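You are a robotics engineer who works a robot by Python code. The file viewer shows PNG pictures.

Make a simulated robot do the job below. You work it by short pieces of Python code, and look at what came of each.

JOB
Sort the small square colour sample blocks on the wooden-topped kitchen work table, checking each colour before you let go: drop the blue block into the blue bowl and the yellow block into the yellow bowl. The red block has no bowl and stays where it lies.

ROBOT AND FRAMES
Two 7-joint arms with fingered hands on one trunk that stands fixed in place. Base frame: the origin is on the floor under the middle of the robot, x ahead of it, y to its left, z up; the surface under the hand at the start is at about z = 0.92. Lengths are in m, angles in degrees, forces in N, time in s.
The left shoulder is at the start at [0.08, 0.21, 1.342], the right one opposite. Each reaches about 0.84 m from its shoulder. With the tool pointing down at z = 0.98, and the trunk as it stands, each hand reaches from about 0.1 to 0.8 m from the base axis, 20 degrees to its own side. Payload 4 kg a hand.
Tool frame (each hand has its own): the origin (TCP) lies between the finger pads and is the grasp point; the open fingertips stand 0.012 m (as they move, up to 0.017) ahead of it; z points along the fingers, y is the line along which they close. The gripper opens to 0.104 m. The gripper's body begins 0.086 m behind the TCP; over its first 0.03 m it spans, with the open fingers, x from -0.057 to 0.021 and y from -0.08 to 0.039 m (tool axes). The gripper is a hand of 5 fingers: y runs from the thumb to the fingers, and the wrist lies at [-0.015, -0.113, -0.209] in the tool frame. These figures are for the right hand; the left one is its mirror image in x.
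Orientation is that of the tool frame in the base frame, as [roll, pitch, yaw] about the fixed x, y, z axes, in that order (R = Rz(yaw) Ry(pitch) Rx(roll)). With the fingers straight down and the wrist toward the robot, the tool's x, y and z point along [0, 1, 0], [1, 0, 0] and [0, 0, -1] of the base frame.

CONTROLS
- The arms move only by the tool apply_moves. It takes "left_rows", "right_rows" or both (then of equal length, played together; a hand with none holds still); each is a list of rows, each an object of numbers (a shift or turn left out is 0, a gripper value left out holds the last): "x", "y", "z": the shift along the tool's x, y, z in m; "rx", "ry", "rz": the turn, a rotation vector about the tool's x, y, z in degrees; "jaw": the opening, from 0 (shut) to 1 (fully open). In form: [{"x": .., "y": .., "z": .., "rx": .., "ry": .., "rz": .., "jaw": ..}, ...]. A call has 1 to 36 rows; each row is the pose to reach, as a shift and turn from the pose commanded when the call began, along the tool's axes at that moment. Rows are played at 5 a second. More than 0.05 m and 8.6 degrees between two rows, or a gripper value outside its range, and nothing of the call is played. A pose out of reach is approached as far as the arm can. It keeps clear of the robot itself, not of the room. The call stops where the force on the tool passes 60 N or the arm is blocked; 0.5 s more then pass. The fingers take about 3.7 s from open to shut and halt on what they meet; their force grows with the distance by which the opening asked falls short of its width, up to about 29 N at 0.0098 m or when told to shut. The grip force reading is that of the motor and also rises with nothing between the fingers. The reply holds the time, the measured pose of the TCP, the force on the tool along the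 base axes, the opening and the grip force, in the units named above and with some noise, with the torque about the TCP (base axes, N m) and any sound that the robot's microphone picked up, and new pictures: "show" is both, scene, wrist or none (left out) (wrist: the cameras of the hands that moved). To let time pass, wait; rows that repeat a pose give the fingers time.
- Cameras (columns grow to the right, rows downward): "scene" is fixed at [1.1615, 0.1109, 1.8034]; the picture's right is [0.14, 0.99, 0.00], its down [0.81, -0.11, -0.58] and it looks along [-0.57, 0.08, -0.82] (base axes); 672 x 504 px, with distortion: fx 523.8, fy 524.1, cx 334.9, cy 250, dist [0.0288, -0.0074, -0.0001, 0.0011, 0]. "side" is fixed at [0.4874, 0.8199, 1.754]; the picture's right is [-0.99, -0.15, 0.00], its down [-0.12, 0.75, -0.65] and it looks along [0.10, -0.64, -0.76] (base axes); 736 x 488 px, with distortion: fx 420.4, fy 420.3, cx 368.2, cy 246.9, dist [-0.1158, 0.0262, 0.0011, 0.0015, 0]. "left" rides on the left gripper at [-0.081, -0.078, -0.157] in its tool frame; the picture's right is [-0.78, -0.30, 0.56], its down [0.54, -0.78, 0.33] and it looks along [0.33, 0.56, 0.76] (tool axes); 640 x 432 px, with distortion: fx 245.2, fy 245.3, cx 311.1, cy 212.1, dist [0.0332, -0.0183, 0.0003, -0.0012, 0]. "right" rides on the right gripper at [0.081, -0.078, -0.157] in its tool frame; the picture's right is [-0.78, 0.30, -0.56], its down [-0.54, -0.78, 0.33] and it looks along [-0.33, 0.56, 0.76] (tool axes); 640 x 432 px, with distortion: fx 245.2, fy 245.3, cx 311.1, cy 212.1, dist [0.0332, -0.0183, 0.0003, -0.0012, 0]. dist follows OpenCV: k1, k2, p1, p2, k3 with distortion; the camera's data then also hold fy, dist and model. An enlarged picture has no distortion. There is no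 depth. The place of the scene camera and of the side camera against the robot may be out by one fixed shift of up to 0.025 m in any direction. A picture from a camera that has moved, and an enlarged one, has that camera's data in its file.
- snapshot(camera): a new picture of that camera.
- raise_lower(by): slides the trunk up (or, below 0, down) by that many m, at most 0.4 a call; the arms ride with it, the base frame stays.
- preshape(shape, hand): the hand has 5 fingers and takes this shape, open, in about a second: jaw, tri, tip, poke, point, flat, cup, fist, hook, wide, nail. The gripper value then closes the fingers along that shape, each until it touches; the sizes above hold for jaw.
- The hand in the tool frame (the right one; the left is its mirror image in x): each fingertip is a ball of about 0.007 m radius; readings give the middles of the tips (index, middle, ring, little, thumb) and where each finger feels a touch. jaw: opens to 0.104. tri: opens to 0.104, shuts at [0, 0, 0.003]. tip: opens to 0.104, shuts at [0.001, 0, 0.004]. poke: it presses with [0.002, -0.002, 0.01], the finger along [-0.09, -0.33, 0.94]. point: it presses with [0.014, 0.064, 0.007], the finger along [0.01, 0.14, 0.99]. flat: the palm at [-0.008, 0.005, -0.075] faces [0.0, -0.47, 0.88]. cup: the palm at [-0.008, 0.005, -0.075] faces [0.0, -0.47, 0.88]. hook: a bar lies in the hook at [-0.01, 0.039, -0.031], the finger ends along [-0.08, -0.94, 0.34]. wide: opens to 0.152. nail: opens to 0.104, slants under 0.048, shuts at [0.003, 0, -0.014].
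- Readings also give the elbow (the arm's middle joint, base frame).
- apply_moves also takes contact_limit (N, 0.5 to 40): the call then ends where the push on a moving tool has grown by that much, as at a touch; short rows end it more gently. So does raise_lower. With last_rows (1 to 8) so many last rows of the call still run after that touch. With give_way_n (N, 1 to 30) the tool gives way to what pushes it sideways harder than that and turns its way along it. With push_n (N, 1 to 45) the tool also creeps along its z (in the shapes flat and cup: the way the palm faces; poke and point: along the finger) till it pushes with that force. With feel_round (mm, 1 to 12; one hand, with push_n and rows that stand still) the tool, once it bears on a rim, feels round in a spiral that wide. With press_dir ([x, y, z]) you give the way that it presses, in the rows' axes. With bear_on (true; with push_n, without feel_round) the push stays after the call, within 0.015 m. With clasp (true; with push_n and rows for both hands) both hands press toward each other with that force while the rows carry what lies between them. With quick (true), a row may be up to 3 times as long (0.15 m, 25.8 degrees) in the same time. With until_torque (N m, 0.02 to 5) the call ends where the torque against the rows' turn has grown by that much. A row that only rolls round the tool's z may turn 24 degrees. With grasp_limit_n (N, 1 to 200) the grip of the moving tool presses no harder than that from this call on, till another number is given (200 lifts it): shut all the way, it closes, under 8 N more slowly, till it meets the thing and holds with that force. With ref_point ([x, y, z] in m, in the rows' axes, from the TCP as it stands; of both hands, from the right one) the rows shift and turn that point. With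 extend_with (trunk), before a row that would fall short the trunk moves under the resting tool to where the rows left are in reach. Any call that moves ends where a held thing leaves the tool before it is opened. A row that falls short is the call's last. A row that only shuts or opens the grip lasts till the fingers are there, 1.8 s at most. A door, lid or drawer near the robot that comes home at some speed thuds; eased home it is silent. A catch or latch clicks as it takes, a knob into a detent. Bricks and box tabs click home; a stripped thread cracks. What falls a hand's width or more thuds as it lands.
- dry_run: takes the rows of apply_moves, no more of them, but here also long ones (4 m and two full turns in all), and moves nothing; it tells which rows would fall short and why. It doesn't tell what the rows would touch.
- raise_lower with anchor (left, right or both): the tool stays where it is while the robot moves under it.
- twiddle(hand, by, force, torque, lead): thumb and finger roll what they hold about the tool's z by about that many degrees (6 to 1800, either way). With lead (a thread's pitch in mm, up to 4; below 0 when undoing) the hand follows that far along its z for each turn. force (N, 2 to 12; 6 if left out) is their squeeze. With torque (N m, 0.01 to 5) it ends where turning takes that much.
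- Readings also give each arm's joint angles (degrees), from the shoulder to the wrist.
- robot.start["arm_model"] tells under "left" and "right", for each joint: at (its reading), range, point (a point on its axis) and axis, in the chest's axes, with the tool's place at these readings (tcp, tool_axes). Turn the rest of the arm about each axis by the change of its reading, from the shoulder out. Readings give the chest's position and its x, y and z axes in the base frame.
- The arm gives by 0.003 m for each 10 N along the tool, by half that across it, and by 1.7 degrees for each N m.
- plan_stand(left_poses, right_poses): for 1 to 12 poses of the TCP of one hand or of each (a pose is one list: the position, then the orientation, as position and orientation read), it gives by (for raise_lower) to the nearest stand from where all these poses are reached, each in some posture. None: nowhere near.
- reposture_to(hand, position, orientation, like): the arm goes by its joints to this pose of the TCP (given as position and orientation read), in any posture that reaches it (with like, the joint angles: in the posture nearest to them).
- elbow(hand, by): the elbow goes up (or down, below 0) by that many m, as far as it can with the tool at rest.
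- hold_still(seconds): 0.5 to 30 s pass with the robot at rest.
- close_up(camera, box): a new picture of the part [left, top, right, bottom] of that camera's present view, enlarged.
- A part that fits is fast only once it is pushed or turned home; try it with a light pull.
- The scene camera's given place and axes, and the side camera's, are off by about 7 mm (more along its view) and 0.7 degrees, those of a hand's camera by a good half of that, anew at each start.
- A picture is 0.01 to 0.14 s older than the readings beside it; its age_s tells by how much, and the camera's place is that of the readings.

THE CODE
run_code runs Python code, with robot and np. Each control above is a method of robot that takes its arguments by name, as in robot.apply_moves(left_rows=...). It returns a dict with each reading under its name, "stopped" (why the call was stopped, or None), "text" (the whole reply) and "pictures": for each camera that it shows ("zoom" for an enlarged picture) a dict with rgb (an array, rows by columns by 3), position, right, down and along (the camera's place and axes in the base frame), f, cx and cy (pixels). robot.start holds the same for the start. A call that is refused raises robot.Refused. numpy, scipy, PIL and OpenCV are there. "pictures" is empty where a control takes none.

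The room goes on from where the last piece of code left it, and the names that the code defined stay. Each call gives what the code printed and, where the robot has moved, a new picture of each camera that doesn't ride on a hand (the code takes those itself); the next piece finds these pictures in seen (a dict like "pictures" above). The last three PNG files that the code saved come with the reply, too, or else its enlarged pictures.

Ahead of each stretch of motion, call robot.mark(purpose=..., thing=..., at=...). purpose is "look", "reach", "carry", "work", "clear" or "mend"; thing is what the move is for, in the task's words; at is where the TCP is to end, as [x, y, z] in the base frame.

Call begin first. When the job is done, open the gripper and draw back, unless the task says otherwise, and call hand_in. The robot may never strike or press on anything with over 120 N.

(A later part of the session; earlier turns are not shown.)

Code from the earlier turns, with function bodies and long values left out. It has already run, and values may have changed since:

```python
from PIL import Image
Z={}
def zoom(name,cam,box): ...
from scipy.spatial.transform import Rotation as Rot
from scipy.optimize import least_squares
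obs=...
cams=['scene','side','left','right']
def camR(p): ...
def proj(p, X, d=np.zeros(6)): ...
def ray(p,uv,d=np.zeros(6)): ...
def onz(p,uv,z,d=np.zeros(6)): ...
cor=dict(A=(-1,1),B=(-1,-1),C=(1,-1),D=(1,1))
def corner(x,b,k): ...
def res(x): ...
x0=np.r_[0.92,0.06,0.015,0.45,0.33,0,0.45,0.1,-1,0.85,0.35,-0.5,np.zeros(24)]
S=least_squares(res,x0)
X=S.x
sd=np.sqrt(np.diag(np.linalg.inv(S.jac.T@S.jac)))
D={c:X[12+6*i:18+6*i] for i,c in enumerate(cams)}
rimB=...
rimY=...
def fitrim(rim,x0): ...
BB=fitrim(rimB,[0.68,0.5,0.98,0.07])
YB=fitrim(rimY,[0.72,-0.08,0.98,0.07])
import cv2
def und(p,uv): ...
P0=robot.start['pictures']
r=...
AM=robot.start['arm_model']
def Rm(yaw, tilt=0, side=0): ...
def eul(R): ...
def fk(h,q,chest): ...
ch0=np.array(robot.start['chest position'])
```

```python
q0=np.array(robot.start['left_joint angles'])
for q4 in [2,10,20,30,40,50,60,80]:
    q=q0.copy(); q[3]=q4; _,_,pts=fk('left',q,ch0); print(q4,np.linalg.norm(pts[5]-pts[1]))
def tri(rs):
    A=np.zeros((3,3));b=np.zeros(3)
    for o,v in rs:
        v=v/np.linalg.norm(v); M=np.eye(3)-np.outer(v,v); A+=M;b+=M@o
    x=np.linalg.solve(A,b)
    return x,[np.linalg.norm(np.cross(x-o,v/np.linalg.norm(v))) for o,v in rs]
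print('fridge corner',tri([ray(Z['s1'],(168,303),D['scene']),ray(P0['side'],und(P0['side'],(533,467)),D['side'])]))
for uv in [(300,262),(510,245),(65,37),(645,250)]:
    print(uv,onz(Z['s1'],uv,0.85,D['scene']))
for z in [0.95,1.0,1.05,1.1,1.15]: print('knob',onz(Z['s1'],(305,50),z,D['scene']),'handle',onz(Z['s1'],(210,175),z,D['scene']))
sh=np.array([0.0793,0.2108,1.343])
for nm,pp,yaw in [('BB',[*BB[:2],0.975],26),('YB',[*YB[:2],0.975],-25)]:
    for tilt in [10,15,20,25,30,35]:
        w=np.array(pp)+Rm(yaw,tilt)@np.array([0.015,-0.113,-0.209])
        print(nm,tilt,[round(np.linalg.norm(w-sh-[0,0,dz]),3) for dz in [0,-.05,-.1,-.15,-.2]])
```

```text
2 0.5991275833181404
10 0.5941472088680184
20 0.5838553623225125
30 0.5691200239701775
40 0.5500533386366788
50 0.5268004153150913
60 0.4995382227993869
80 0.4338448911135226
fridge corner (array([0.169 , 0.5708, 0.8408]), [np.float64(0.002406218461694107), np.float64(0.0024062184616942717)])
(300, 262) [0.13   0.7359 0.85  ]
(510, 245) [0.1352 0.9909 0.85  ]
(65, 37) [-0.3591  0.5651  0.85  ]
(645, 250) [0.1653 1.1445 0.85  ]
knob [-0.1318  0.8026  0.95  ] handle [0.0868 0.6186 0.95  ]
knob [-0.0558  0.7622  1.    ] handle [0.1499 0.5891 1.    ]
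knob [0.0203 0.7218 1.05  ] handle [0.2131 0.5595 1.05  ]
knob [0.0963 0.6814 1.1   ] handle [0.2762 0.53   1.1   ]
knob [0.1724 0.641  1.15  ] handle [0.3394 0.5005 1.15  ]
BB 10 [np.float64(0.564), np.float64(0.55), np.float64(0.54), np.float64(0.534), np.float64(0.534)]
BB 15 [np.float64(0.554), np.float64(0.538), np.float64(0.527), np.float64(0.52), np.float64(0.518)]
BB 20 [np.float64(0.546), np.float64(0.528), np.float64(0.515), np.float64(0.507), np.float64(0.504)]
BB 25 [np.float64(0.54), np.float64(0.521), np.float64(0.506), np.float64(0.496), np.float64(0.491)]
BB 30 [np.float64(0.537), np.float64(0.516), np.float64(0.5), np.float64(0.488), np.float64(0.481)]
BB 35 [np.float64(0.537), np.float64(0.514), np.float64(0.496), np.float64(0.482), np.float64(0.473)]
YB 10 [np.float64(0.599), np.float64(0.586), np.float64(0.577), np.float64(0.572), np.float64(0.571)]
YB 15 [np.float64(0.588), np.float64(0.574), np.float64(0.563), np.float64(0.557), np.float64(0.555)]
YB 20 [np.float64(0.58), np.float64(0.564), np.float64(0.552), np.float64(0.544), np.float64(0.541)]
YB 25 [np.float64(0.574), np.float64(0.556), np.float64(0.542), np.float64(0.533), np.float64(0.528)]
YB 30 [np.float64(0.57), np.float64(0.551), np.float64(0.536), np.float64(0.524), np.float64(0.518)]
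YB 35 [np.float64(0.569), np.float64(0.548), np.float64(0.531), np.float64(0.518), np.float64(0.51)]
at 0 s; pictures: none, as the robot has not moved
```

```python
cur={h:(np.array(robot.start[h+'_position']),Rot.from_euler('xyz',robot.start[h+'_orientation'],degrees=True).as_matrix()) for h in ['left','right']}
def row(h,p,R,jaw=None):
    p0,R0=cur[h]; d=R0.T@(np.array(p)-p0); rv=Rot.from_matrix(R0.T@R).as_rotvec(degrees=True)
    r=dict(zip(['x','y','z','rx','ry','rz'],map(float,[*d,*rv])))
    if jaw is not None: r['jaw']=float(jaw)
    return r
pB=np.array([*X[6:8],0.932]); pY=np.array([*X[3:5],0.932]); up=np.array([0,0,1.])
for tb,ty in [(10,15),(15,25),(20,30)]:
    L=[(pB+.08*up,Rm(26)),(pB,Rm(26)),(pB+.1*up,Rm(26)),([.688,.531,1.04],Rm(26,tb)),([.688,.531,.97],Rm(26,tb)),([.68,.525,1.04],Rm(26,tb)),(pY+.08*up,Rm(-2)),(pY,Rm(-2)),(pY+.1*up,Rm(-2)),([.737,-.095,1.04],Rm(-25,ty)),([.737,-.095,.97],Rm(-25,ty))]
    r=robot.dry_run(left_rows=[row('left',*a) for a in L],right_rows=[row('right',[.48,-.36,1.2],Rm(-10))]*len(L))
    print(tb,ty,r['text'])
```

```text
10 15 every row is in reach
left fingertips at the last pose, as now bent (base frame): [[0.785, -0.126, 0.983], [0.793, -0.111, 0.983], [0.8, -0.096, 0.987], [0.799, -0.079, 1.004], [0.684, -0.073, 0.954]]
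right fingertips at the last pose, as now bent (base frame): [[0.536, -0.365, 1.198], [0.534, -0.382, 1.197], [0.531, -0.399, 1.201], [0.526, -0.413, 1.219], [0.42, -0.351, 1.198]]
15 25 every row is in reach
left fingertips at the last pose, as now bent (base frame): [[0.782, -0.125, 0.993], [0.79, -0.11, 0.993], [0.797, -0.094, 0.997], [0.793, -0.076, 1.013], [0.688, -0.074, 0.944]]
right fingertips at the last pose, as now bent (base frame): [[0.536, -0.365, 1.198], [0.534, -0.382, 1.197], [0.531, -0.399, 1.201], [0.526, -0.413, 1.219], [0.42, -0.351, 1.198]]
20 30 every row is in reach
left fingertips at the last pose, as now bent (base frame): [[0.78, -0.124, 0.998], [0.788, -0.109, 0.997], [0.795, -0.093, 1.001], [0.79, -0.075, 1.016], [0.69, -0.075, 0.94]]
right fingertips at the last pose, as now bent (base frame): [[0.536, -0.365, 1.198], [0.534, -0.382, 1.197], [0.531, -0.399, 1.201], [0.526, -0.413, 1.219], [0.42, -0.351, 1.198]]
at 0 s; pictures: scene, side
```

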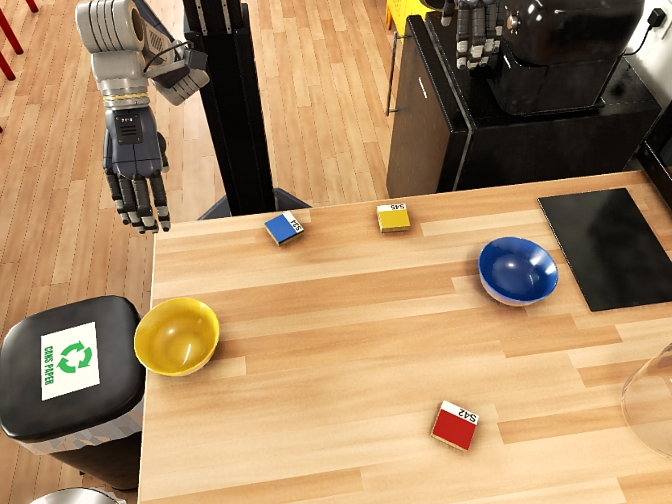

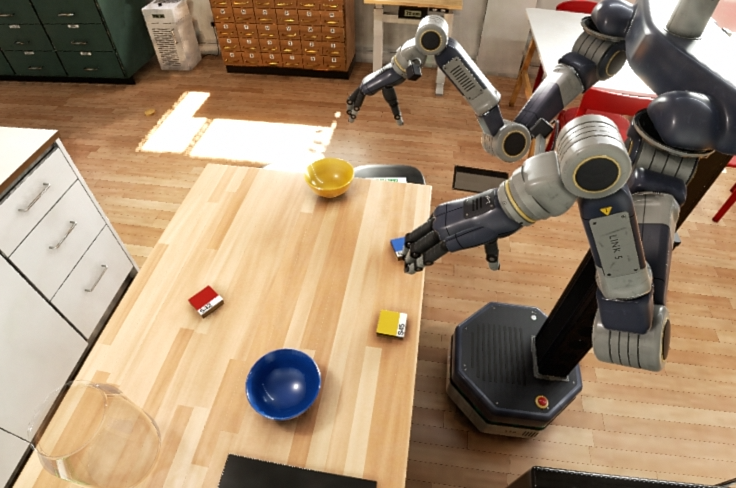

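```python
from scipy.spatial.transform import Slerp
from scipy.special import comb
jawc={'left':1.0,'right':1.0}
def path(h,ctrl,R1,n=None,jaw=None,vmax=0.04,rot=(0,1),jw=(0,1)):
    p0,R0=cur[h]; C=np.array([p0]+[np.array(c,float) for c in ctrl]); k=len(C)-1
    t=np.linspace(0,1,600); B=sum(comb(k,i)*((1-t)**(k-i)*t**i)[:,None]*C[i] for i in range(k+1))
    s=np.r_[0,np.cumsum(np.linalg.norm(np.diff(B,axis=0),axis=1))]; Ls=s[-1]
    if n is None: n=max(4,int(np.ceil(Ls/vmax*1.35)))
    u=np.linspace(0,1,600); v=np.minimum(1,np.minimum(u,1-u)/0.25); e=np.cumsum(v); e/=e[-1]
    f=np.interp(np.arange(1,n+1)/n,u,e)
    sl=Slerp([0,1],Rot.from_matrix([R0,R1])); out=[]
    for fi in f:
        p=np.array([np.interp(fi*Ls,s,B[:,j]) for j in range(3)])
        a=np.clip((fi-rot[0])/(rot[1]-rot[0]),0,1); b=np.clip((fi-jw[0])/(jw[1]-jw[0]),0,1)
        out.append((p,sl(a).as_matrix(),None if jaw is None else jawc[h]+(jaw-jawc[h])*b))
    return out
def go(left=None,right=None,dry=False,**kw):
    a={}
    if left: a['left_rows']=[row('left',*x) for x in left]
    if right: a['right_rows']=[row('right',*x) for x in right]
    if dry: return robot.dry_run(**a)
    r=robot.apply_moves(**a,**kw)
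    for h,l in [('left',left),('right',right)]:
        if l:
            if r['stopped']: cur[h]=(np.array(r[h+'_position']),Rot.from_euler('xyz',r[h+'_orientation'],degrees=True).as_matrix())
            else: cur[h]=(np.array(l[-1][0]),l[-1][1])
            if l[-1][2] is not None: jawc[h]=l[-1][2]
    print(r['text']); return r
RB=Rm(25.8)
gB=pB-0.005*RB[:,0]
pre=np.r_[gB[:2],0.985]
Lp=path('left',[[gB[0],gB[1]+0.02,1.13],pre],RB,n=17,jaw=0.85,rot=(0,0.9))
Rp=path('right',[[.48,-.36,1.2]],Rm(-10),n=12); Rp=Rp+[Rp[-1]]*5
d=go(Lp,Rp,dry=True); print(d['text'])
if d['text'].startswith('every row'):
    robot.mark(purpose='reach',thing='blue block',at=list(map(float,gB)))
    r=go(Lp,Rp,show='wrist')
    Image.fromarray(r['pictures']['left']['rgb']).resize((1280,864),Image.LANCZOS).save('left.png')
```

```text
every row is in reach
left fingertips at the last pose, as now bent (base frame): [[0.545, 0.121, 0.983], [0.539, 0.137, 0.982], [0.532, 0.153, 0.986], [0.523, 0.165, 1.005], [0.437, 0.076, 0.984]]
right fingertips at the last pose, as now bent (base frame): [[0.536, -0.365, 1.198], [0.534, -0.382, 1.197], [0.531, -0.399, 1.201], [0.526, -0.413, 1.219], [0.42, -0.351, 1.198]]
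time: 4.5
left_position: [0.4893, 0.1005, 0.987]
left_orientation: [-179.9, -0.1, 115.6]
left_wrist_force: [0.2, -0.2, 0.1]
left_torque: [-0.03, 0.0, -0.02]
left_width: 0.0871
left_finger_force: 0.0
left_shape: jaw
left_fingertips: [[-0.0057, 0.0516, 0.003], [0.0114, 0.0508, 0.0037], [0.0268, 0.0519, 0.0], [0.0422, 0.0508, -0.0157], [-0.0002, -0.0529, 0.0027]]
left_joint angles: [29.7, 55.1, -92.4, 98.5, 18.0, -95.0, 91.6]
left_elbow: [0.2838, 0.3508, 1.169]
right_position: [0.477, -0.3608, 1.2008]
right_orientation: [179.8, 0.1, 80.0]
right_wrist_force: [-0.1, -0.4, -0.1]
right_torque: [0.0, -0.01, -0.01]
right_width: 0.1038
right_finger_force: 0.1
right_shape: jaw
right_fingertips: [[0.0061, 0.0586, 0.002], [-0.0107, 0.0585, 0.0041], [-0.0279, 0.0592, -0.0001], [-0.0424, 0.0565, -0.019], [-0.0001, -0.0589, 0.0016]]
right_joint angles: [-6.8, 59.6, 43.2, 107.8, -26.1, -115.7, -41.7]
right_elbow: [0.3282, -0.1659, 1.1795]
left joints allow a turn about the tool's z of: [240.0, -90.0]
right joints allow a turn about the tool's z of: [180.0, -110.0]
trunk travel left (down, up): [-0.717, 0.123]
chest position: [0.0033, 0.0006, 1.3414]
chest axes: [[1.0, 0.0, -0.0027], [0.0, 1.0, 0.0001], [0.0027, -0.0001, 1.0]]
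at 5 s; pictures: scene, side, left.png
```

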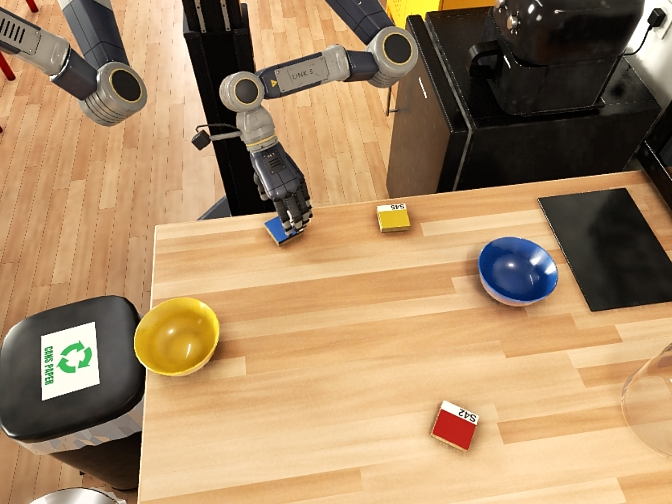

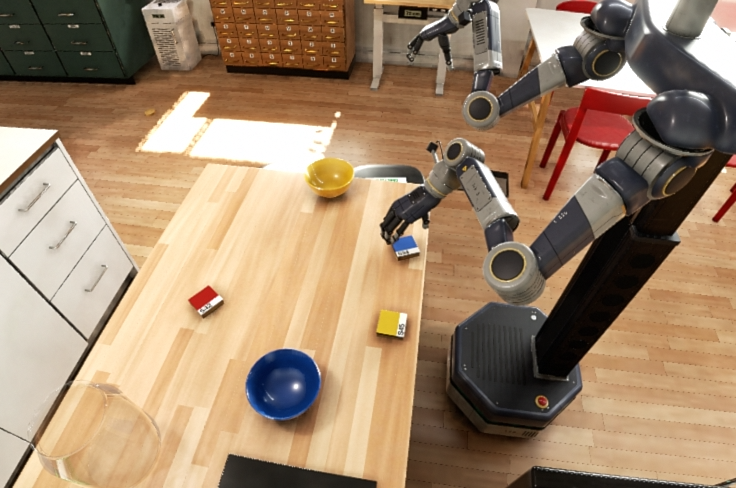

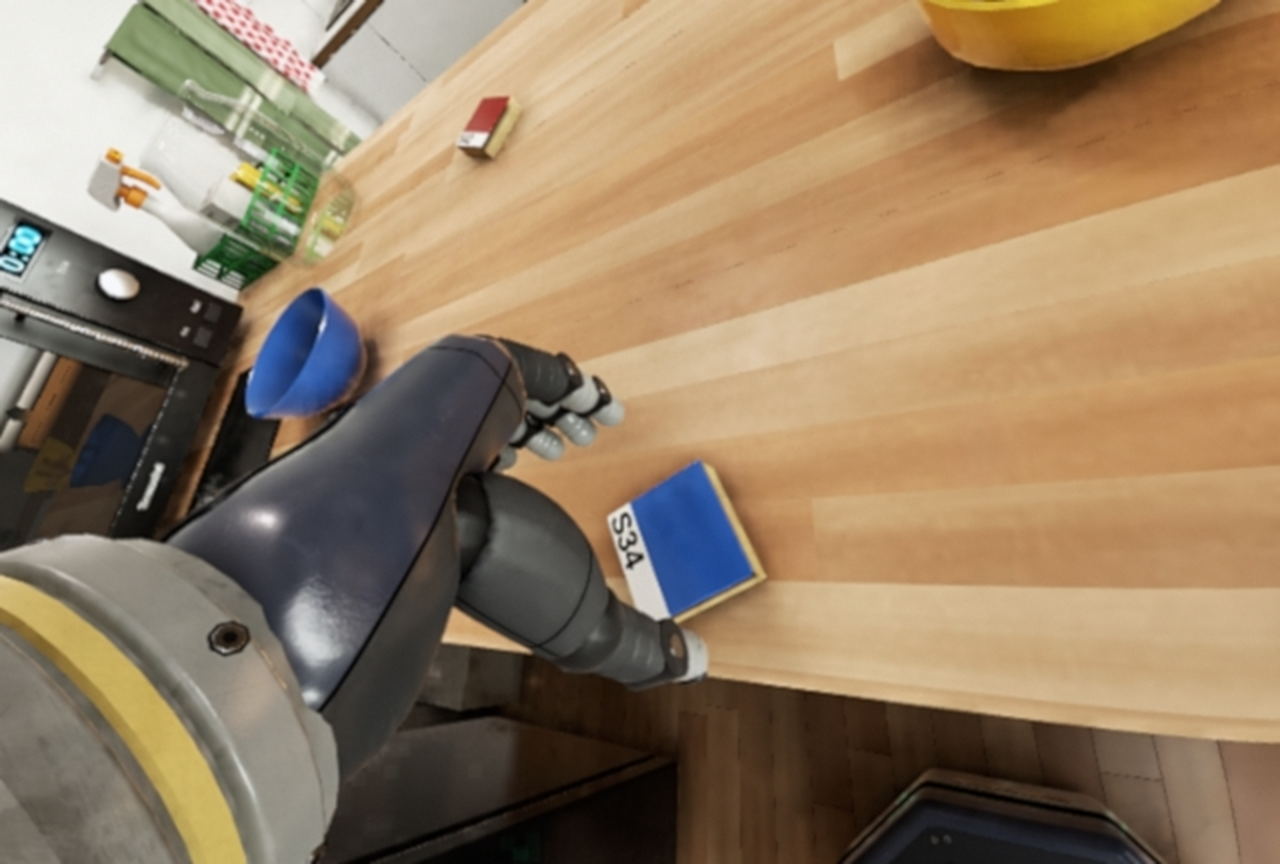

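```python
zoom('lb2','left',[270,220,420,321])
zoom('lr2','left',[210,40,280,87])
zoom('db2','side',[370,220,450,274])
for k in 'ABCDcd': print(k,proj(Z['lb2'],corner(X,'B',k),D['left']),proj(Z['lr2'],corner(X,'R',k),D['left']),proj(Z['db2'],corner(X,'B',k),D['side']))
```

```text
lb2 (435, 640, 3) {'position': array([ 0.4535, -0.0065,  1.1442]), 'right': array([ 0.0677, -0.8258, -0.56  ]), 'down': array([-0.9323,  0.1477, -0.3303]), 'along': array([ 0.3554,  0.5444, -0.7598]), 'f': 1049.8, 'cx': 175.6, 'cy': -30.9, 'age_s': 0.033}
lr2 (435, 640, 3) {'position': array([ 0.4535, -0.0065,  1.1442]), 'right': array([ 0.0677, -0.8258, -0.56  ]), 'down': array([-0.9323,  0.1477, -0.3303]), 'along': array([ 0.3554,  0.5444, -0.7598]), 'f': 2264.8, 'cx': 922.3, 'cy': 1573.9, 'age_s': 0.033}
db2 (486, 736, 3) {'position': array([0.4874, 0.8199, 1.754 ]), 'right': array([-0.9882, -0.1534,  0.    ]), 'down': array([-0.1167,  0.7517, -0.6491]), 'along': array([ 0.0996, -0.6414, -0.7607]), 'f': 3769.9, 'cx': -8.3, 'cy': 242.7, 'age_s': 0.068}
A [148.6901 155.8635] [168.2033 289.3465] [257.5386 330.3979]
B [226.9204 393.7505] [284.3899 295.7549] [456.6883 284.4481]
C [462.6276 272.6065] [420.8871  67.4977] [382.9873 135.3952]
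D [345.8282  32.0155] [295.0355  77.2269] [189.8882 178.2445]
c [490.0107 281.4191] [473.4576 128.3017] [378.4273 173.4129]
d [375.4459  51.6164] [346.829  133.6087] [187.4829 216.1596]
at 5 s; pictures: lb2.png, lr2.png, db2.png
```

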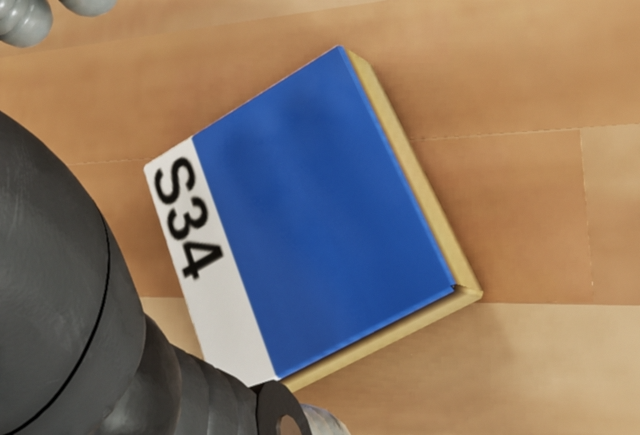

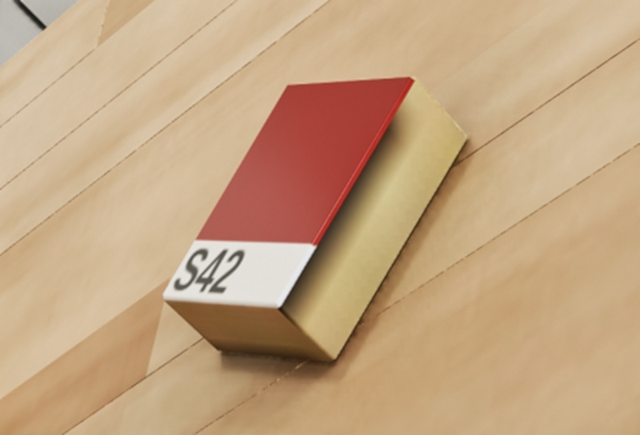

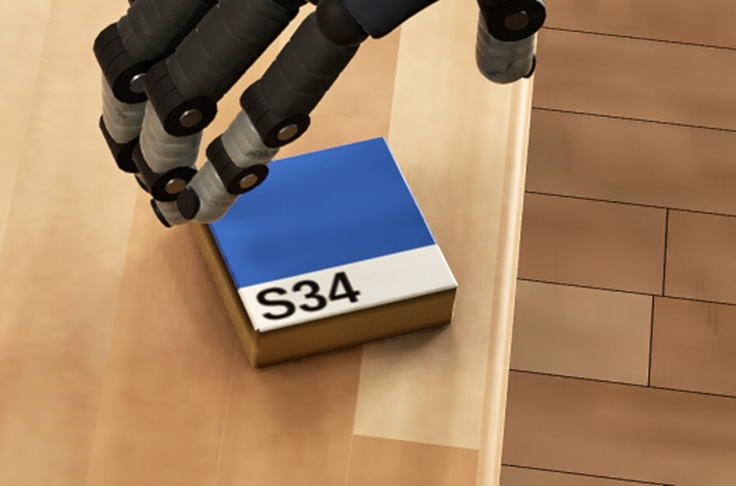

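```python
obs+=[('lb2','left','B',dict(A=(143,167),C=(455,287),D=(338,45),c=(483,295),d=(368,64))),
('lr2','left','R',dict(A=(163,299),B=(280,307),C=(413,77),D=(288,86),c=(467,137),b=(333,361),a=(219,351))),
('db2','side','B',dict(B=(457,287),C=(383,137),b=(451,323)))]
S=least_squares(res,X); X=S.x
sd=np.sqrt(np.diag(np.linalg.inv(S.jac.T@S.jac)))
print(S.cost,len(S.fun)); print(X[:3],sd[:3])
for i in range(3): print('YBR'[i],X[3+3*i:5+3*i],np.degrees(X[5+3*i]),sd[3+3*i:6+3*i])
for i in range(4): print(cams[i],X[12+6*i:15+6*i],np.degrees(X[15+6*i:18+6*i]))
print(cur['left'][0]); print(robot.snapshot(camera='left')['text'])
```

```text
21.894120494136985 177
[0.921  0.0591 0.0165] [0.0023 0.0001 0.0002]
Y [0.4933 0.3362] -1.8498848716536962 [0.0016 0.0017 0.0037]
B [0.488  0.1064] -64.42323675537277 [0.0016 0.0018 0.0031]
R [0.9299 0.3464] -33.870576998556665 [0.0012 0.0013 0.0035]
scene [ 0.0047 -0.001   0.0108] [ 0.1925 -0.1214 -0.0926]
side [0.0146 0.0044 0.0075] [-0.3854 -0.0269  0.2905]
left [ 0.0008 -0.0028 -0.0038] [-0.1529 -0.1719 -0.2959]
right [-0.0009  0.0014  0.0022] [ 0.3425  0.0502 -0.1438]
[0.4916 0.1028 0.985 ]
taken
at 5 s; pictures: none, as the robot has not moved
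```

```python
D={c:X[12+6*i:18+6*i] for i,c in enumerate(cams)}
def sync(r,h='left'): cur[h]=(np.array(r[h+'_position']),cur[h][1])
sync(r)
RB=Rm(25.6); gB=np.r_[X[6:8],0.935]-0.006*RB[:,0]
r=go(path('left',[gB+[0,0,.025],gB],RB,n=5),contact_limit=5)
if not r['stopped']:
    r=go([(*cur['left'],0.4)],grasp_limit_n=12,show='wrist')
zoom('a','left',[230,150,420,320]); zoom('b','side',[360,205,460,274]); zoom('c','scene',[240,180,340,258])
```

```text
time: 7.1
left_position: [0.4913, 0.1016, 0.9352]
left_orientation: [-179.9, -0.1, 115.6]
left_wrist_force: [-0.6, -0.8, -0.1]
left_torque: [0.03, 0.02, 0.04]
left_width: 0.0871
left_finger_force: 0.0
left_shape: jaw
left_fingertips: [[-0.0057, 0.0516, 0.003], [0.0114, 0.0508, 0.0037], [0.0268, 0.0519, 0.0], [0.0422, 0.0508, -0.0157], [-0.0002, -0.0529, 0.0027]]
left_joint angles: [30.6, 50.8, -97.4, 92.4, 13.3, -87.6, 93.8]
left_elbow: [0.2707, 0.3469, 1.1535]
right_position: [0.4774, -0.3608, 1.2011]
right_orientation: [179.8, 0.1, 80.0]
right_wrist_force: [-0.3, 0.1, -0.4]
right_torque: [0.01, 0.02, 0.01]
right_width: 0.1038
right_finger_force: 0.1
right_shape: jaw
right_fingertips: [[0.0061, 0.0586, 0.002], [-0.0107, 0.0585, 0.0041], [-0.0279, 0.0592, -0.0001], [-0.0424, 0.0565, -0.019], [-0.0001, -0.0589, 0.0016]]
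right_joint angles: [-6.8, 59.7, 43.1, 107.7, -26.1, -115.7, -41.7]
right_elbow: [0.3282, -0.1659, 1.1795]
left joints allow a turn about the tool's z of: [70.0, -100.0]
trunk travel left (down, up): [-0.717, 0.123]
chest position: [0.0033, 0.0005, 1.3414]
chest axes: [[1.0, 0.0, -0.0028], [0.0, 1.0, 0.0001], [0.0028, -0.0001, 1.0]]
time: 8.4
left_position: [0.4914, 0.1016, 0.9354]
left_orientation: [-179.9, -0.2, 115.6]
left_wrist_force: [1.0, 0.5, 0.3]
left_mean force: [0.05, 0.06, 0.12]
left_torque: [-0.01, -0.02, -0.01]
left_width: 0.0546
left_finger_force: 11.6
left_shape: jaw
left_fingertips: [[-0.0062, 0.0363, 0.0038], [0.0118, 0.0362, 0.0046], [0.0277, 0.0347, -0.0004], [0.0438, 0.0323, -0.0125], [-0.0007, -0.0347, 0.0029]]
left_touch: [[-0.0054, 0.0315, 0.0039], [0.0108, 0.0314, 0.0041], [0.0269, 0.0297, 0.0005], -, [-0.0007, -0.0289, 0.0031]]
left_joint angles: [30.6, 50.8, -97.4, 92.4, 13.3, -87.7, 93.7]
left_elbow: [0.2729, 0.3464, 1.1534]
right_position: [0.4775, -0.3608, 1.2011]
right_orientation: [179.8, 0.1, 80.0]
right_wrist_force: [-0.5, -0.6, -0.6]
right_mean force: [0.13, 0.14, 0.18]
right_torque: [0.0, -0.02, -0.01]
right_width: 0.1038
right_finger_force: 0.0
right_shape: jaw
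right_fingertips: [[0.0061, 0.0586, 0.002], [-0.0107, 0.0585, 0.0041], [-0.0279, 0.0592, -0.0001], [-0.0424, 0.0565, -0.019], [-0.0001, -0.0589, 0.0016]]
right_joint angles: [-6.8, 59.7, 43.1, 107.7, -26.1, -115.7, -41.7]
right_elbow: [0.3282, -0.1659, 1.1795]
left joints allow a turn about the tool's z of: [70.0, -100.0]
trunk travel left (down, up): [-0.717, 0.123]
chest position: [0.0033, 0.0005, 1.3414]
chest axes: [[1.0, 0.0, -0.0028], [0.0, 1.0, 0.0001], [0.0028, -0.0001, 1.0]]
a (435, 640, 3) {'position': array([ 0.4552, -0.0053,  1.09  ]), 'right': array([ 0.068 , -0.8271, -0.558 ]), 'down': array([-0.9319,  0.147 , -0.3316]), 'along': array([ 0.3562,  0.5426, -0.7608]), 'f': 630.9, 'cx': 284.2, 'cy': 159.3, 'age_s': 0.031}
b (486, 736, 3) {'position': array([0.4874, 0.8199, 1.754 ]), 'right': array([-0.9882, -0.1534,  0.    ]), 'down': array([-0.1167,  0.7517, -0.6491]), 'along': array([ 0.0996, -0.6414, -0.7607]), 'f': 2942.2, 'cx': 73.3, 'cy': 295.5, 'age_s': 0.066}
c (506, 672, 3) {'position': array([1.1615, 0.1109, 1.8034]), 'right': array([0.1397, 0.9902, 0.    ]), 'down': array([ 0.8099, -0.1143, -0.5753]), 'along': array([-0.5696,  0.0804, -0.818 ]), 'f': 3397.0, 'cx': 626.9, 'cy': 453.5, 'age_s': 0.057}
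at 8 s; pictures: scene, side, a.png, b.png, c.png
```

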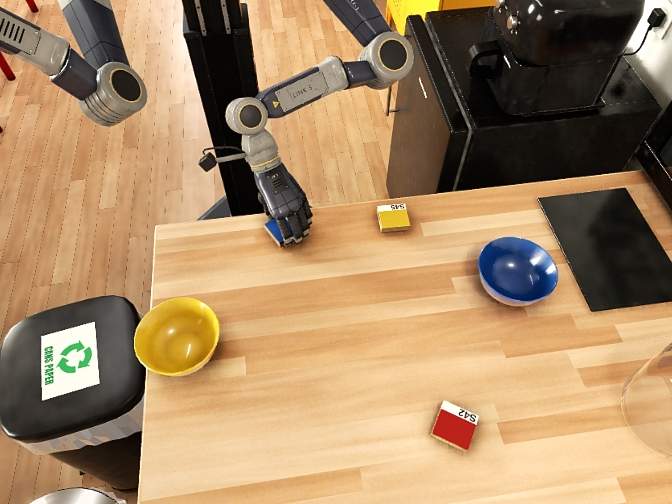

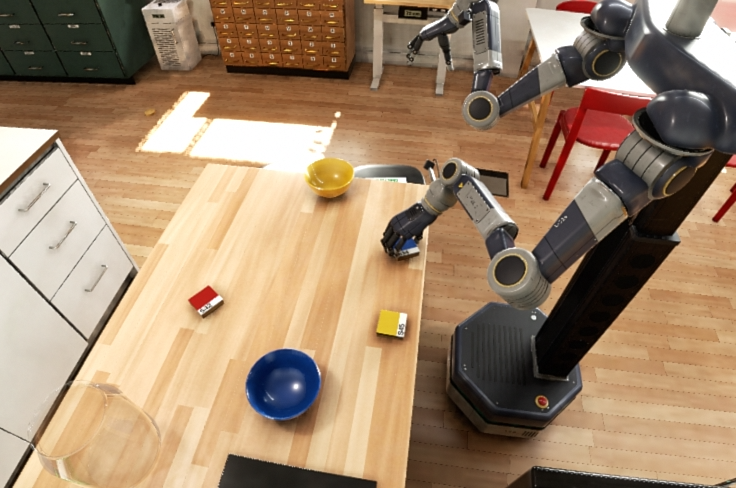

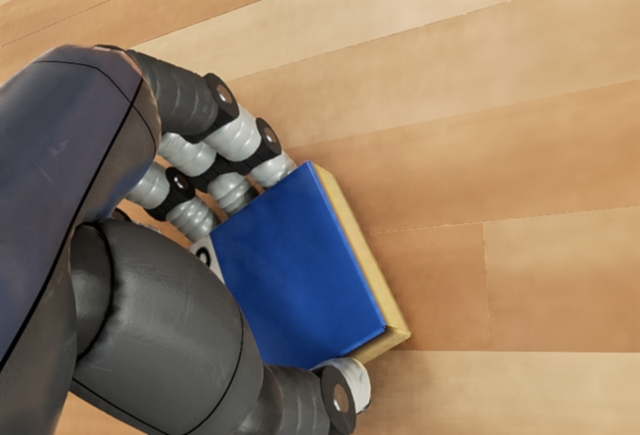

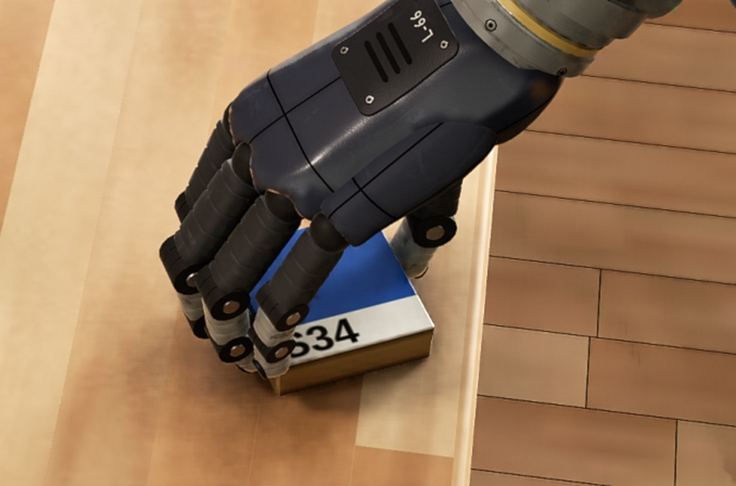

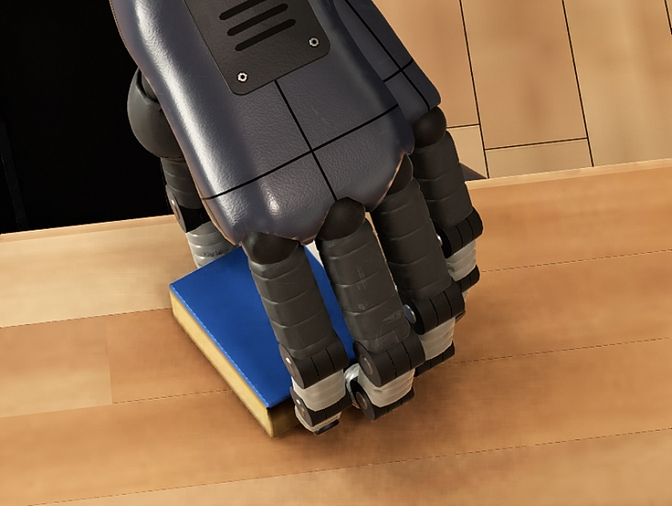

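```python
BB=fitrim(rimB,BB); YB=fitrim(rimY,YB)
sync(r)
R1=Rm(26,10); H=Rm(26)
tB=np.r_[BB[:2],0.972]-0.008*H[:,0]+0.001*H[:,1]
p0=cur['left'][0]
Lp=path('left',[np.r_[p0[:2],1.07],np.r_[(p0[:2]+tB[:2])/2,1.09],np.r_[tB[:2],1.12],np.r_[tB[:2],1.07],tB],R1,n=21,rot=(0.15,0.85))
for p,_,_ in Lp: print(p,np.linalg.norm(p[:2]-tB[:2]).round(3))
d=go(Lp,dry=True); print(d['text'])
ok=all(p[2]>1.02 or not(0.012<np.linalg.norm(p[:2]-tB[:2])<0.15) for p,_,_ in Lp)
if ok and d['text'].startswith('every row'):
    robot.mark(purpose='carry',thing='blue block',at=list(map(float,tB)))
    r=go(Lp)
    zoom('a','left',[200,130,460,350]); zoom('b','side',[222,330,366,430]); zoom('c','scene',[450,210,590,315])
```

```text
[0.6807 0.5254 0.982  0.0715] 0.0009000703334618998
[ 0.728  -0.093   0.9819  0.0716] 0.0014852708372081053
[0.4914 0.1017 0.9391] 0.46
[0.4919 0.1026 0.95  ] 0.459
[0.4939 0.107  0.9675] 0.454
[0.4992 0.1183 0.9895] 0.441
[0.5089 0.1393 1.0124] 0.418
[0.5223 0.1682 1.0324] 0.386
[0.537  0.1997 1.0476] 0.352
[0.5521 0.2323 1.0594] 0.316
[0.5676 0.2657 1.0687] 0.279
[0.5833 0.2994 1.0758] 0.242
[0.5991 0.3334 1.081 ] 0.204
[0.615  0.3677 1.0842] 0.166
[0.631 0.402 1.085] 0.129
[0.6469 0.4363 1.0826] 0.091
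[0.6625 0.4699 1.0747] 0.054
[0.6762 0.4993 1.0563] 0.021
[0.683  0.5141 1.0288] 0.005
[0.6848 0.5179 1.0041] 0.001
[0.6851 0.5186 0.9862] 0.0
[0.6851 0.5186 0.9755] 0.0
[0.6851 0.5186 0.972 ] 0.0
every row is in reach
left fingertips at the last pose, as now bent (base frame): [[0.721, 0.529, 0.974], [0.714, 0.544, 0.974], [0.705, 0.559, 0.978], [0.694, 0.571, 0.989], [0.657, 0.503, 0.963]]
time: 13.9
left_position: [0.6853, 0.517, 0.9707]
left_orientation: [170.1, 0.0, 115.9]
left_wrist_force: [0.0, -0.4, -0.6]
left_torque: [-0.04, 0.04, 0.0]
left_width: 0.0537
left_finger_force: 11.9
left_shape: jaw
left_fingertips: [[-0.0053, 0.035, 0.0036], [0.0112, 0.0346, 0.0041], [0.0268, 0.0349, -0.0006], [0.0431, 0.0322, -0.0117], [-0.0005, -0.0344, 0.0031]]
left_touch: [[-0.0053, 0.0307, 0.004], [0.0103, 0.0293, 0.0037], [0.027, 0.0307, 0.0002], -, [0.0, -0.0302, 0.0032]]
left_joint angles: [47.3, 66.1, -77.7, 35.3, 47.2, -32.5, 26.0]
left_elbow: [0.2517, 0.4244, 1.2177]
right_position: [0.4773, -0.3604, 1.2009]
right_orientation: [179.8, 0.1, 80.0]
right_wrist_force: [-1.3, 0.2, 0.6]
right_torque: [0.02, 0.03, -0.01]
right_width: 0.1038
right_finger_force: 0.1
right_shape: jaw
right_fingertips: [[0.0061, 0.0586, 0.002], [-0.0107, 0.0585, 0.0041], [-0.0279, 0.0592, -0.0001], [-0.0424, 0.0565, -0.019], [-0.0001, -0.0589, 0.0016]]
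right_joint angles: [-6.8, 59.6, 43.2, 107.8, -26.1, -115.7, -41.7]
right_elbow: [0.3282, -0.1659, 1.1795]
left joints allow a turn about the tool's z of: [0.0, -50.0]
trunk travel left (down, up): [-0.717, 0.123]
chest position: [0.0036, 0.001, 1.3421]
chest axes: [[1.0, 0.0, -0.0031], [0.0, 1.0, -0.0008], [0.0031, 0.0008, 1.0]]
a (435, 640, 3) {'position': array([0.627, 0.401, 1.112]), 'right': array([ 0.1631, -0.785 , -0.5975]), 'down': array([-0.8695,  0.1718, -0.4631]), 'along': array([ 0.4662,  0.5951, -0.6547]), 'f': 488.6, 'cx': 282.5, 'cy': 162.9, 'age_s': 0.025}
b (486, 736, 3) {'position': array([0.4874, 0.8199, 1.754 ]), 'right': array([-0.9882, -0.1534,  0.    ]), 'down': array([-0.1167,  0.7517, -0.6491]), 'along': array([ 0.0996, -0.6414, -0.7607]), 'f': 1922.9, 'cx': 720.2, 'cy': -381.8, 'age_s': 0.094}
c (506, 672, 3) {'position': array([1.1615, 0.1109, 1.8034]), 'right': array([0.1397, 0.9902, 0.    ]), 'down': array([ 0.8099, -0.1143, -0.5753]), 'along': array([-0.5696,  0.0804, -0.818 ]), 'f': 2529.0, 'cx': -552.3, 'cy': 192.5, 'age_s': 0.085}
at 14 s; pictures: scene, side, a.png, b.png, c.png
```

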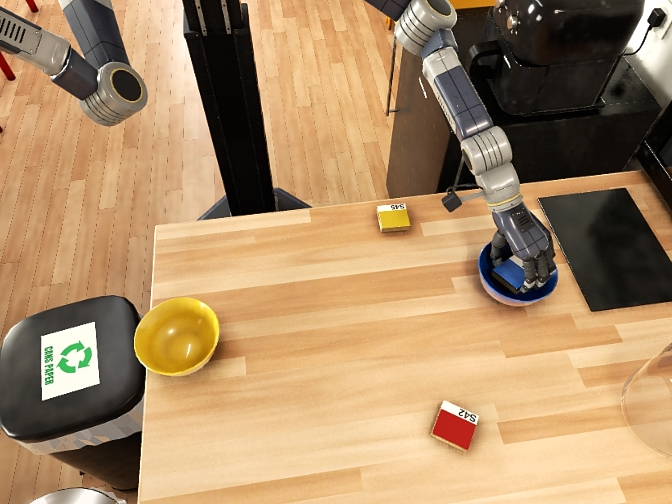

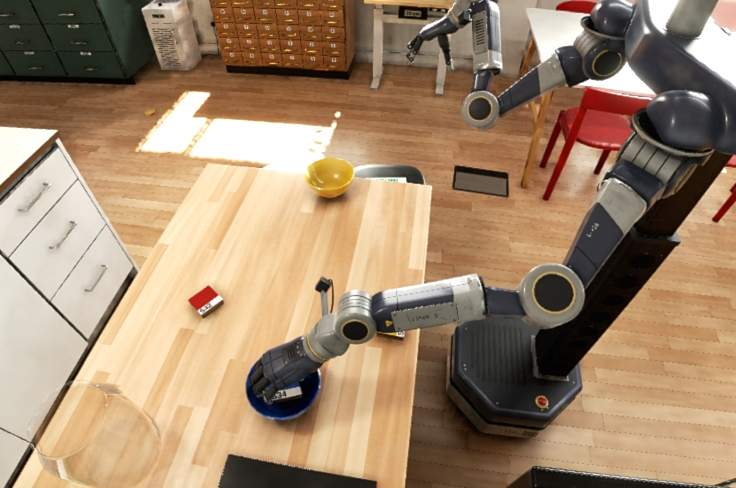

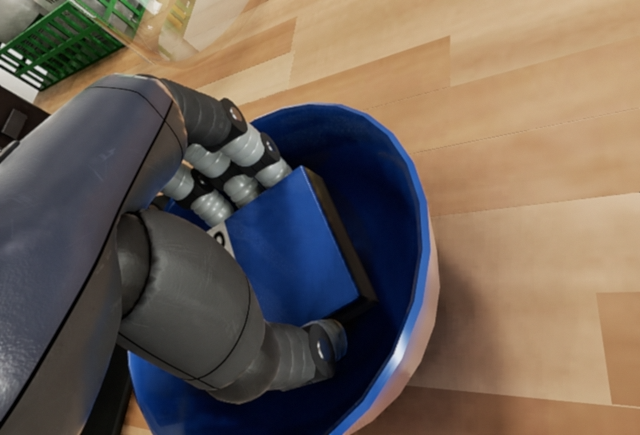

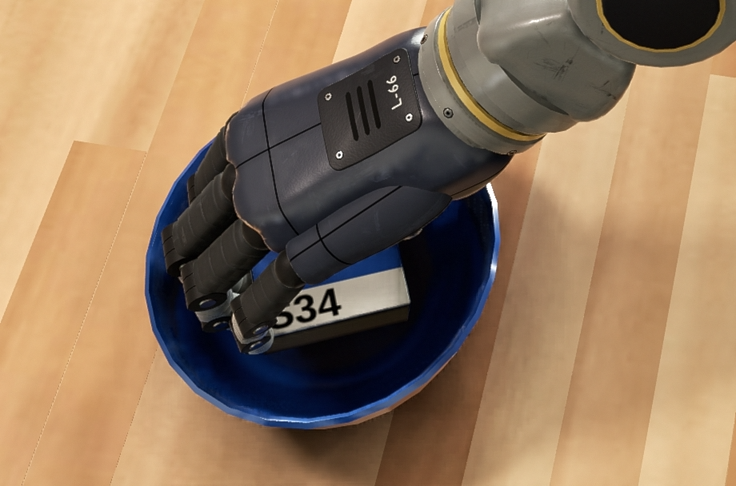

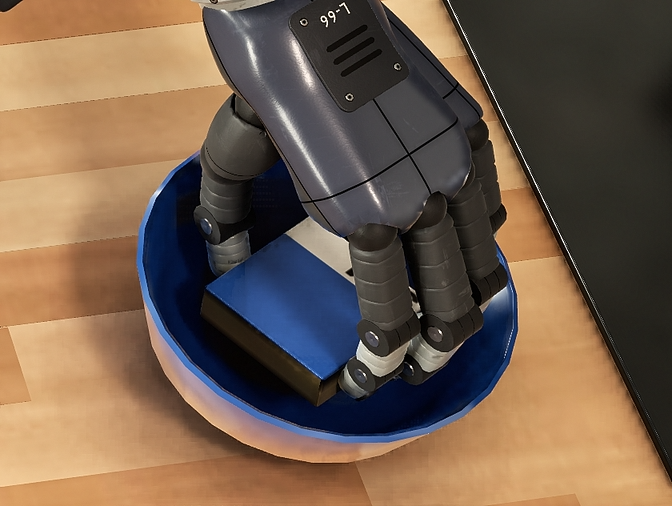

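```python
sync(r)
robot.mark(purpose='clear',thing='blue block',at=list(map(float,cur['left'][0])))
r=go([(*cur['left'],0.69)])
zoom('a','left',[200,130,460,350]); zoom('b','side',[222,330,366,430])
```

```text
time: 15.2
left_position: [0.6851, 0.5169, 0.9706]
left_orientation: [170.1, 0.1, 115.9]
left_wrist_force: [0.4, 0.0, -0.2]
left_mean force: [0.0, 0.06, -0.21]
left_torque: [0.04, 0.02, -0.03]
left_width: 0.0732
left_finger_force: 0.0
left_shape: jaw
left_fingertips: [[-0.0067, 0.0417, 0.0043], [0.011, 0.0433, 0.004], [0.0275, 0.0434, -0.0008], [0.0431, 0.0446, -0.0131], [0.0003, -0.0443, 0.0035]]
left_joint angles: [47.3, 66.1, -77.7, 35.3, 47.2, -32.5, 26.0]
left_elbow: [0.2495, 0.4208, 1.2186]
right_position: [0.4772, -0.3604, 1.2009]
right_orientation: [179.8, 0.1, 80.0]
right_wrist_force: [0.1, 0.8, 0.3]
right_mean force: [-0.15, 0.09, -0.06]
right_torque: [-0.01, -0.03, -0.01]
right_width: 0.1038
right_finger_force: 0.0
right_shape: jaw
right_fingertips: [[0.0061, 0.0586, 0.002], [-0.0107, 0.0585, 0.0041], [-0.0279, 0.0592, -0.0001], [-0.0424, 0.0565, -0.019], [-0.0001, -0.0589, 0.0016]]
right_joint angles: [-6.8, 59.6, 43.2, 107.8, -26.1, -115.7, -41.7]
right_elbow: [0.3282, -0.1659, 1.1795]
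left joints allow a turn about the tool's z of: [0.0, -50.0]
trunk travel left (down, up): [-0.717, 0.123]
chest position: [0.0035, 0.001, 1.3421]
chest axes: [[1.0, 0.0, -0.0031], [0.0, 1.0, -0.0008], [0.0031, 0.0008, 1.0]]
a (435, 640, 3) {'position': array([0.627, 0.401, 1.112]), 'right': array([ 0.1632, -0.7854, -0.597 ]), 'down': array([-0.8697,  0.1712, -0.4629]), 'along': array([ 0.4658,  0.5948, -0.6552]), 'f': 488.6, 'cx': 282.5, 'cy': 162.9, 'age_s': 0.037}
b (486, 736, 3) {'position': array([0.4874, 0.8199, 1.754 ]), 'right': array([-0.9882, -0.1534,  0.    ]), 'down': array([-0.1167,  0.7517, -0.6491]), 'along': array([ 0.0996, -0.6414, -0.7607]), 'f': 1922.9, 'cx': 720.2, 'cy': -381.8, 'age_s': 0.105}
at 15 s; pictures: scene, side, a.png, b.png
```

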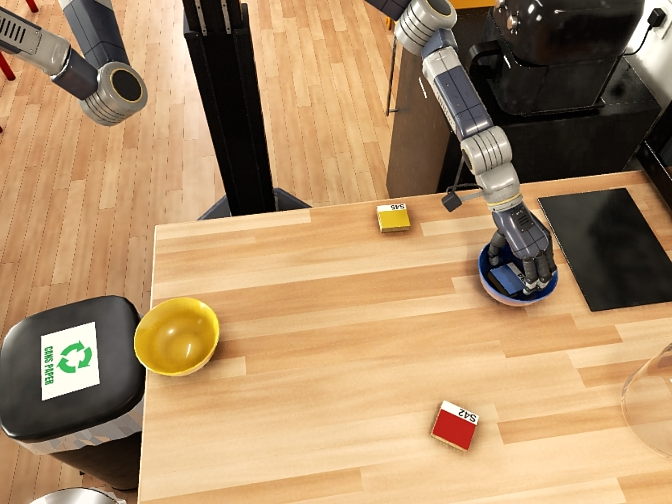

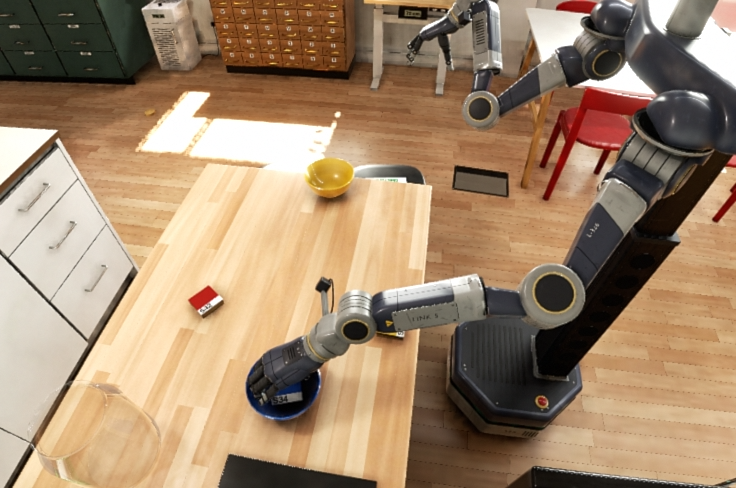

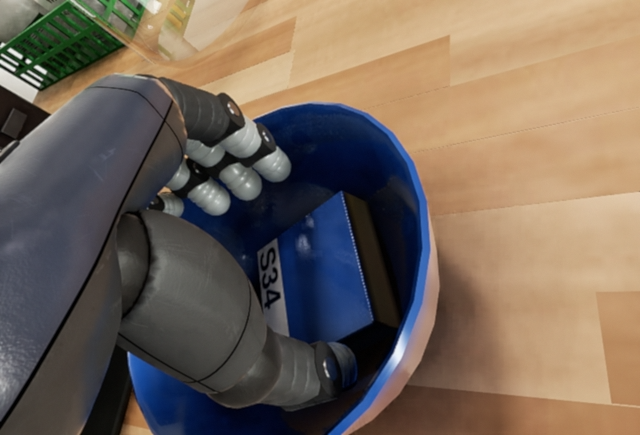

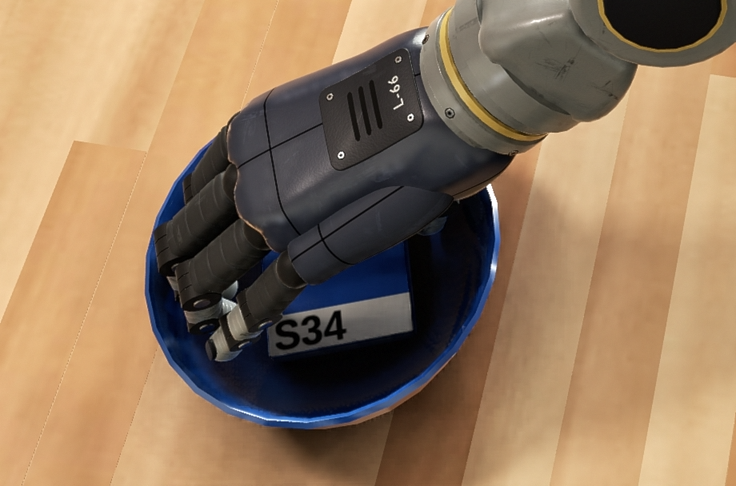

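```python
sync(r)
RY=Rm(-1.85); gY=np.r_[X[3:5],0.935]-0.006*RY[:,0]
p0=cur['left'][0]
Lp=path('left',[np.r_[p0[:2],1.05],np.r_[p0[:2],1.10],np.r_[gY[:2],1.09],np.r_[gY[:2],0.972]],RY,n=15,jaw=0.85,rot=(0.18,0.9),jw=(0.25,0.8))
for p,_,j in Lp: print(p,np.linalg.norm(p[:2]-p0[:2]).round(3),round(j,2))
d=go(Lp,dry=True); print(d['text'])
ok=all(p[2]>1.015 or not(0.01<np.linalg.norm(p[:2]-p0[:2])<0.15) for p,_,_ in Lp)
if ok and d['text'].startswith('every row'):
    robot.mark(purpose='reach',thing='yellow block',at=list(map(float,gY)))
    r=go(Lp)
    zoom('ly2','left',[260,205,420,321])
    for k in 'ABCDcd': print(k,proj(Z['ly2'],corner(X,'Y',k),D['left']))
```

```text
[0.6851 0.5169 0.9752] 0.0 0.69
[0.6849 0.5168 0.9887] 0.0 0.69
[0.6832 0.5151 1.0111] 0.003 0.69
[0.6741 0.5062 1.0392] 0.015 0.69
[0.6548 0.4875 1.0588] 0.042 0.7
[0.6317 0.465  1.0677] 0.075 0.72
[0.6077 0.4416 1.0699] 0.108 0.75
[0.5837 0.4183 1.0673] 0.141 0.78
[0.5601 0.3954 1.0604] 0.174 0.8
[0.5375 0.3734 1.0489] 0.206 0.83
[0.5168 0.3532 1.0319] 0.235 0.85
[0.5015 0.3383 1.0096] 0.256 0.85
[0.4948 0.3318 0.9895] 0.265 0.85
[0.4932 0.3303 0.9764] 0.268 0.85
[0.4931 0.3302 0.972 ] 0.268 0.85
every row is in reach
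left fingertips at the last pose, as now bent (base frame): [[0.536, 0.325, 0.969], [0.537, 0.342, 0.969], [0.538, 0.358, 0.973], [0.54, 0.374, 0.986], [0.45, 0.334, 0.97]]
time: 18.6
left_position: [0.4955, 0.3314, 0.9745]
left_orientation: [180.0, -0.2, 88.3]
left_wrist_force: [0.4, -0.5, -0.4]
left_torque: [-0.01, -0.03, 0.02]
left_width: 0.0892
left_finger_force: 0.1
left_shape: jaw
left_fingertips: [[-0.0062, 0.0507, 0.0039], [0.0107, 0.0528, 0.0049], [0.0267, 0.052, 0.0], [0.0416, 0.0508, -0.0163], [0.0, -0.0522, 0.003]]
left_joint angles: [80.5, 58.1, -97.4, 97.5, 43.6, -52.8, 22.9]
left_elbow: [0.1021, 0.4669, 1.1875]
right_position: [0.4772, -0.3606, 1.2009]
right_orientation: [179.8, 0.1, 80.0]
right_wrist_force: [-0.9, 0.0, 0.4]
right_torque: [0.0, 0.01, 0.05]
right_width: 0.1038
right_finger_force: 0.0
right_shape: jaw
right_fingertips: [[0.0061, 0.0586, 0.002], [-0.0107, 0.0585, 0.0041], [-0.0279, 0.0592, -0.0001], [-0.0424, 0.0565, -0.019], [-0.0001, -0.0589, 0.0016]]
right_joint angles: [-6.8, 59.6, 43.2, 107.6, -26.1, -115.5, -41.6]
right_elbow: [0.3282, -0.1659, 1.1795]
left joints allow a turn about the tool's z of: [170.0, -160.0]
trunk travel left (down, up): [-0.717, 0.123]
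chest position: [0.0019, 0.0007, 1.3427]
chest axes: [[1.0, 0.0, -0.0024], [0.0, 1.0, -0.0007], [0.0024, 0.0007, 1.0]]
ly2 (435, 640, 3) {'position': array([0.4151, 0.2526, 1.1319]), 'right': array([-0.3201, -0.7651, -0.5587]), 'down': array([-0.7597,  0.5597, -0.3312]), 'along': array([ 0.566 ,  0.3185, -0.7604]), 'f': 925.9, 'cx': 211.3, 'cy': 26.5, 'age_s': 0.036}
A [230.5234 429.3996]
B [448.1993 319.208 ]
C [342.2749  92.1469]
D [161.7701 205.7235]
c [370.7834 109.6385]
d [196.8167 216.4336]
at 19 s; pictures: scene, side, ly2.png
```

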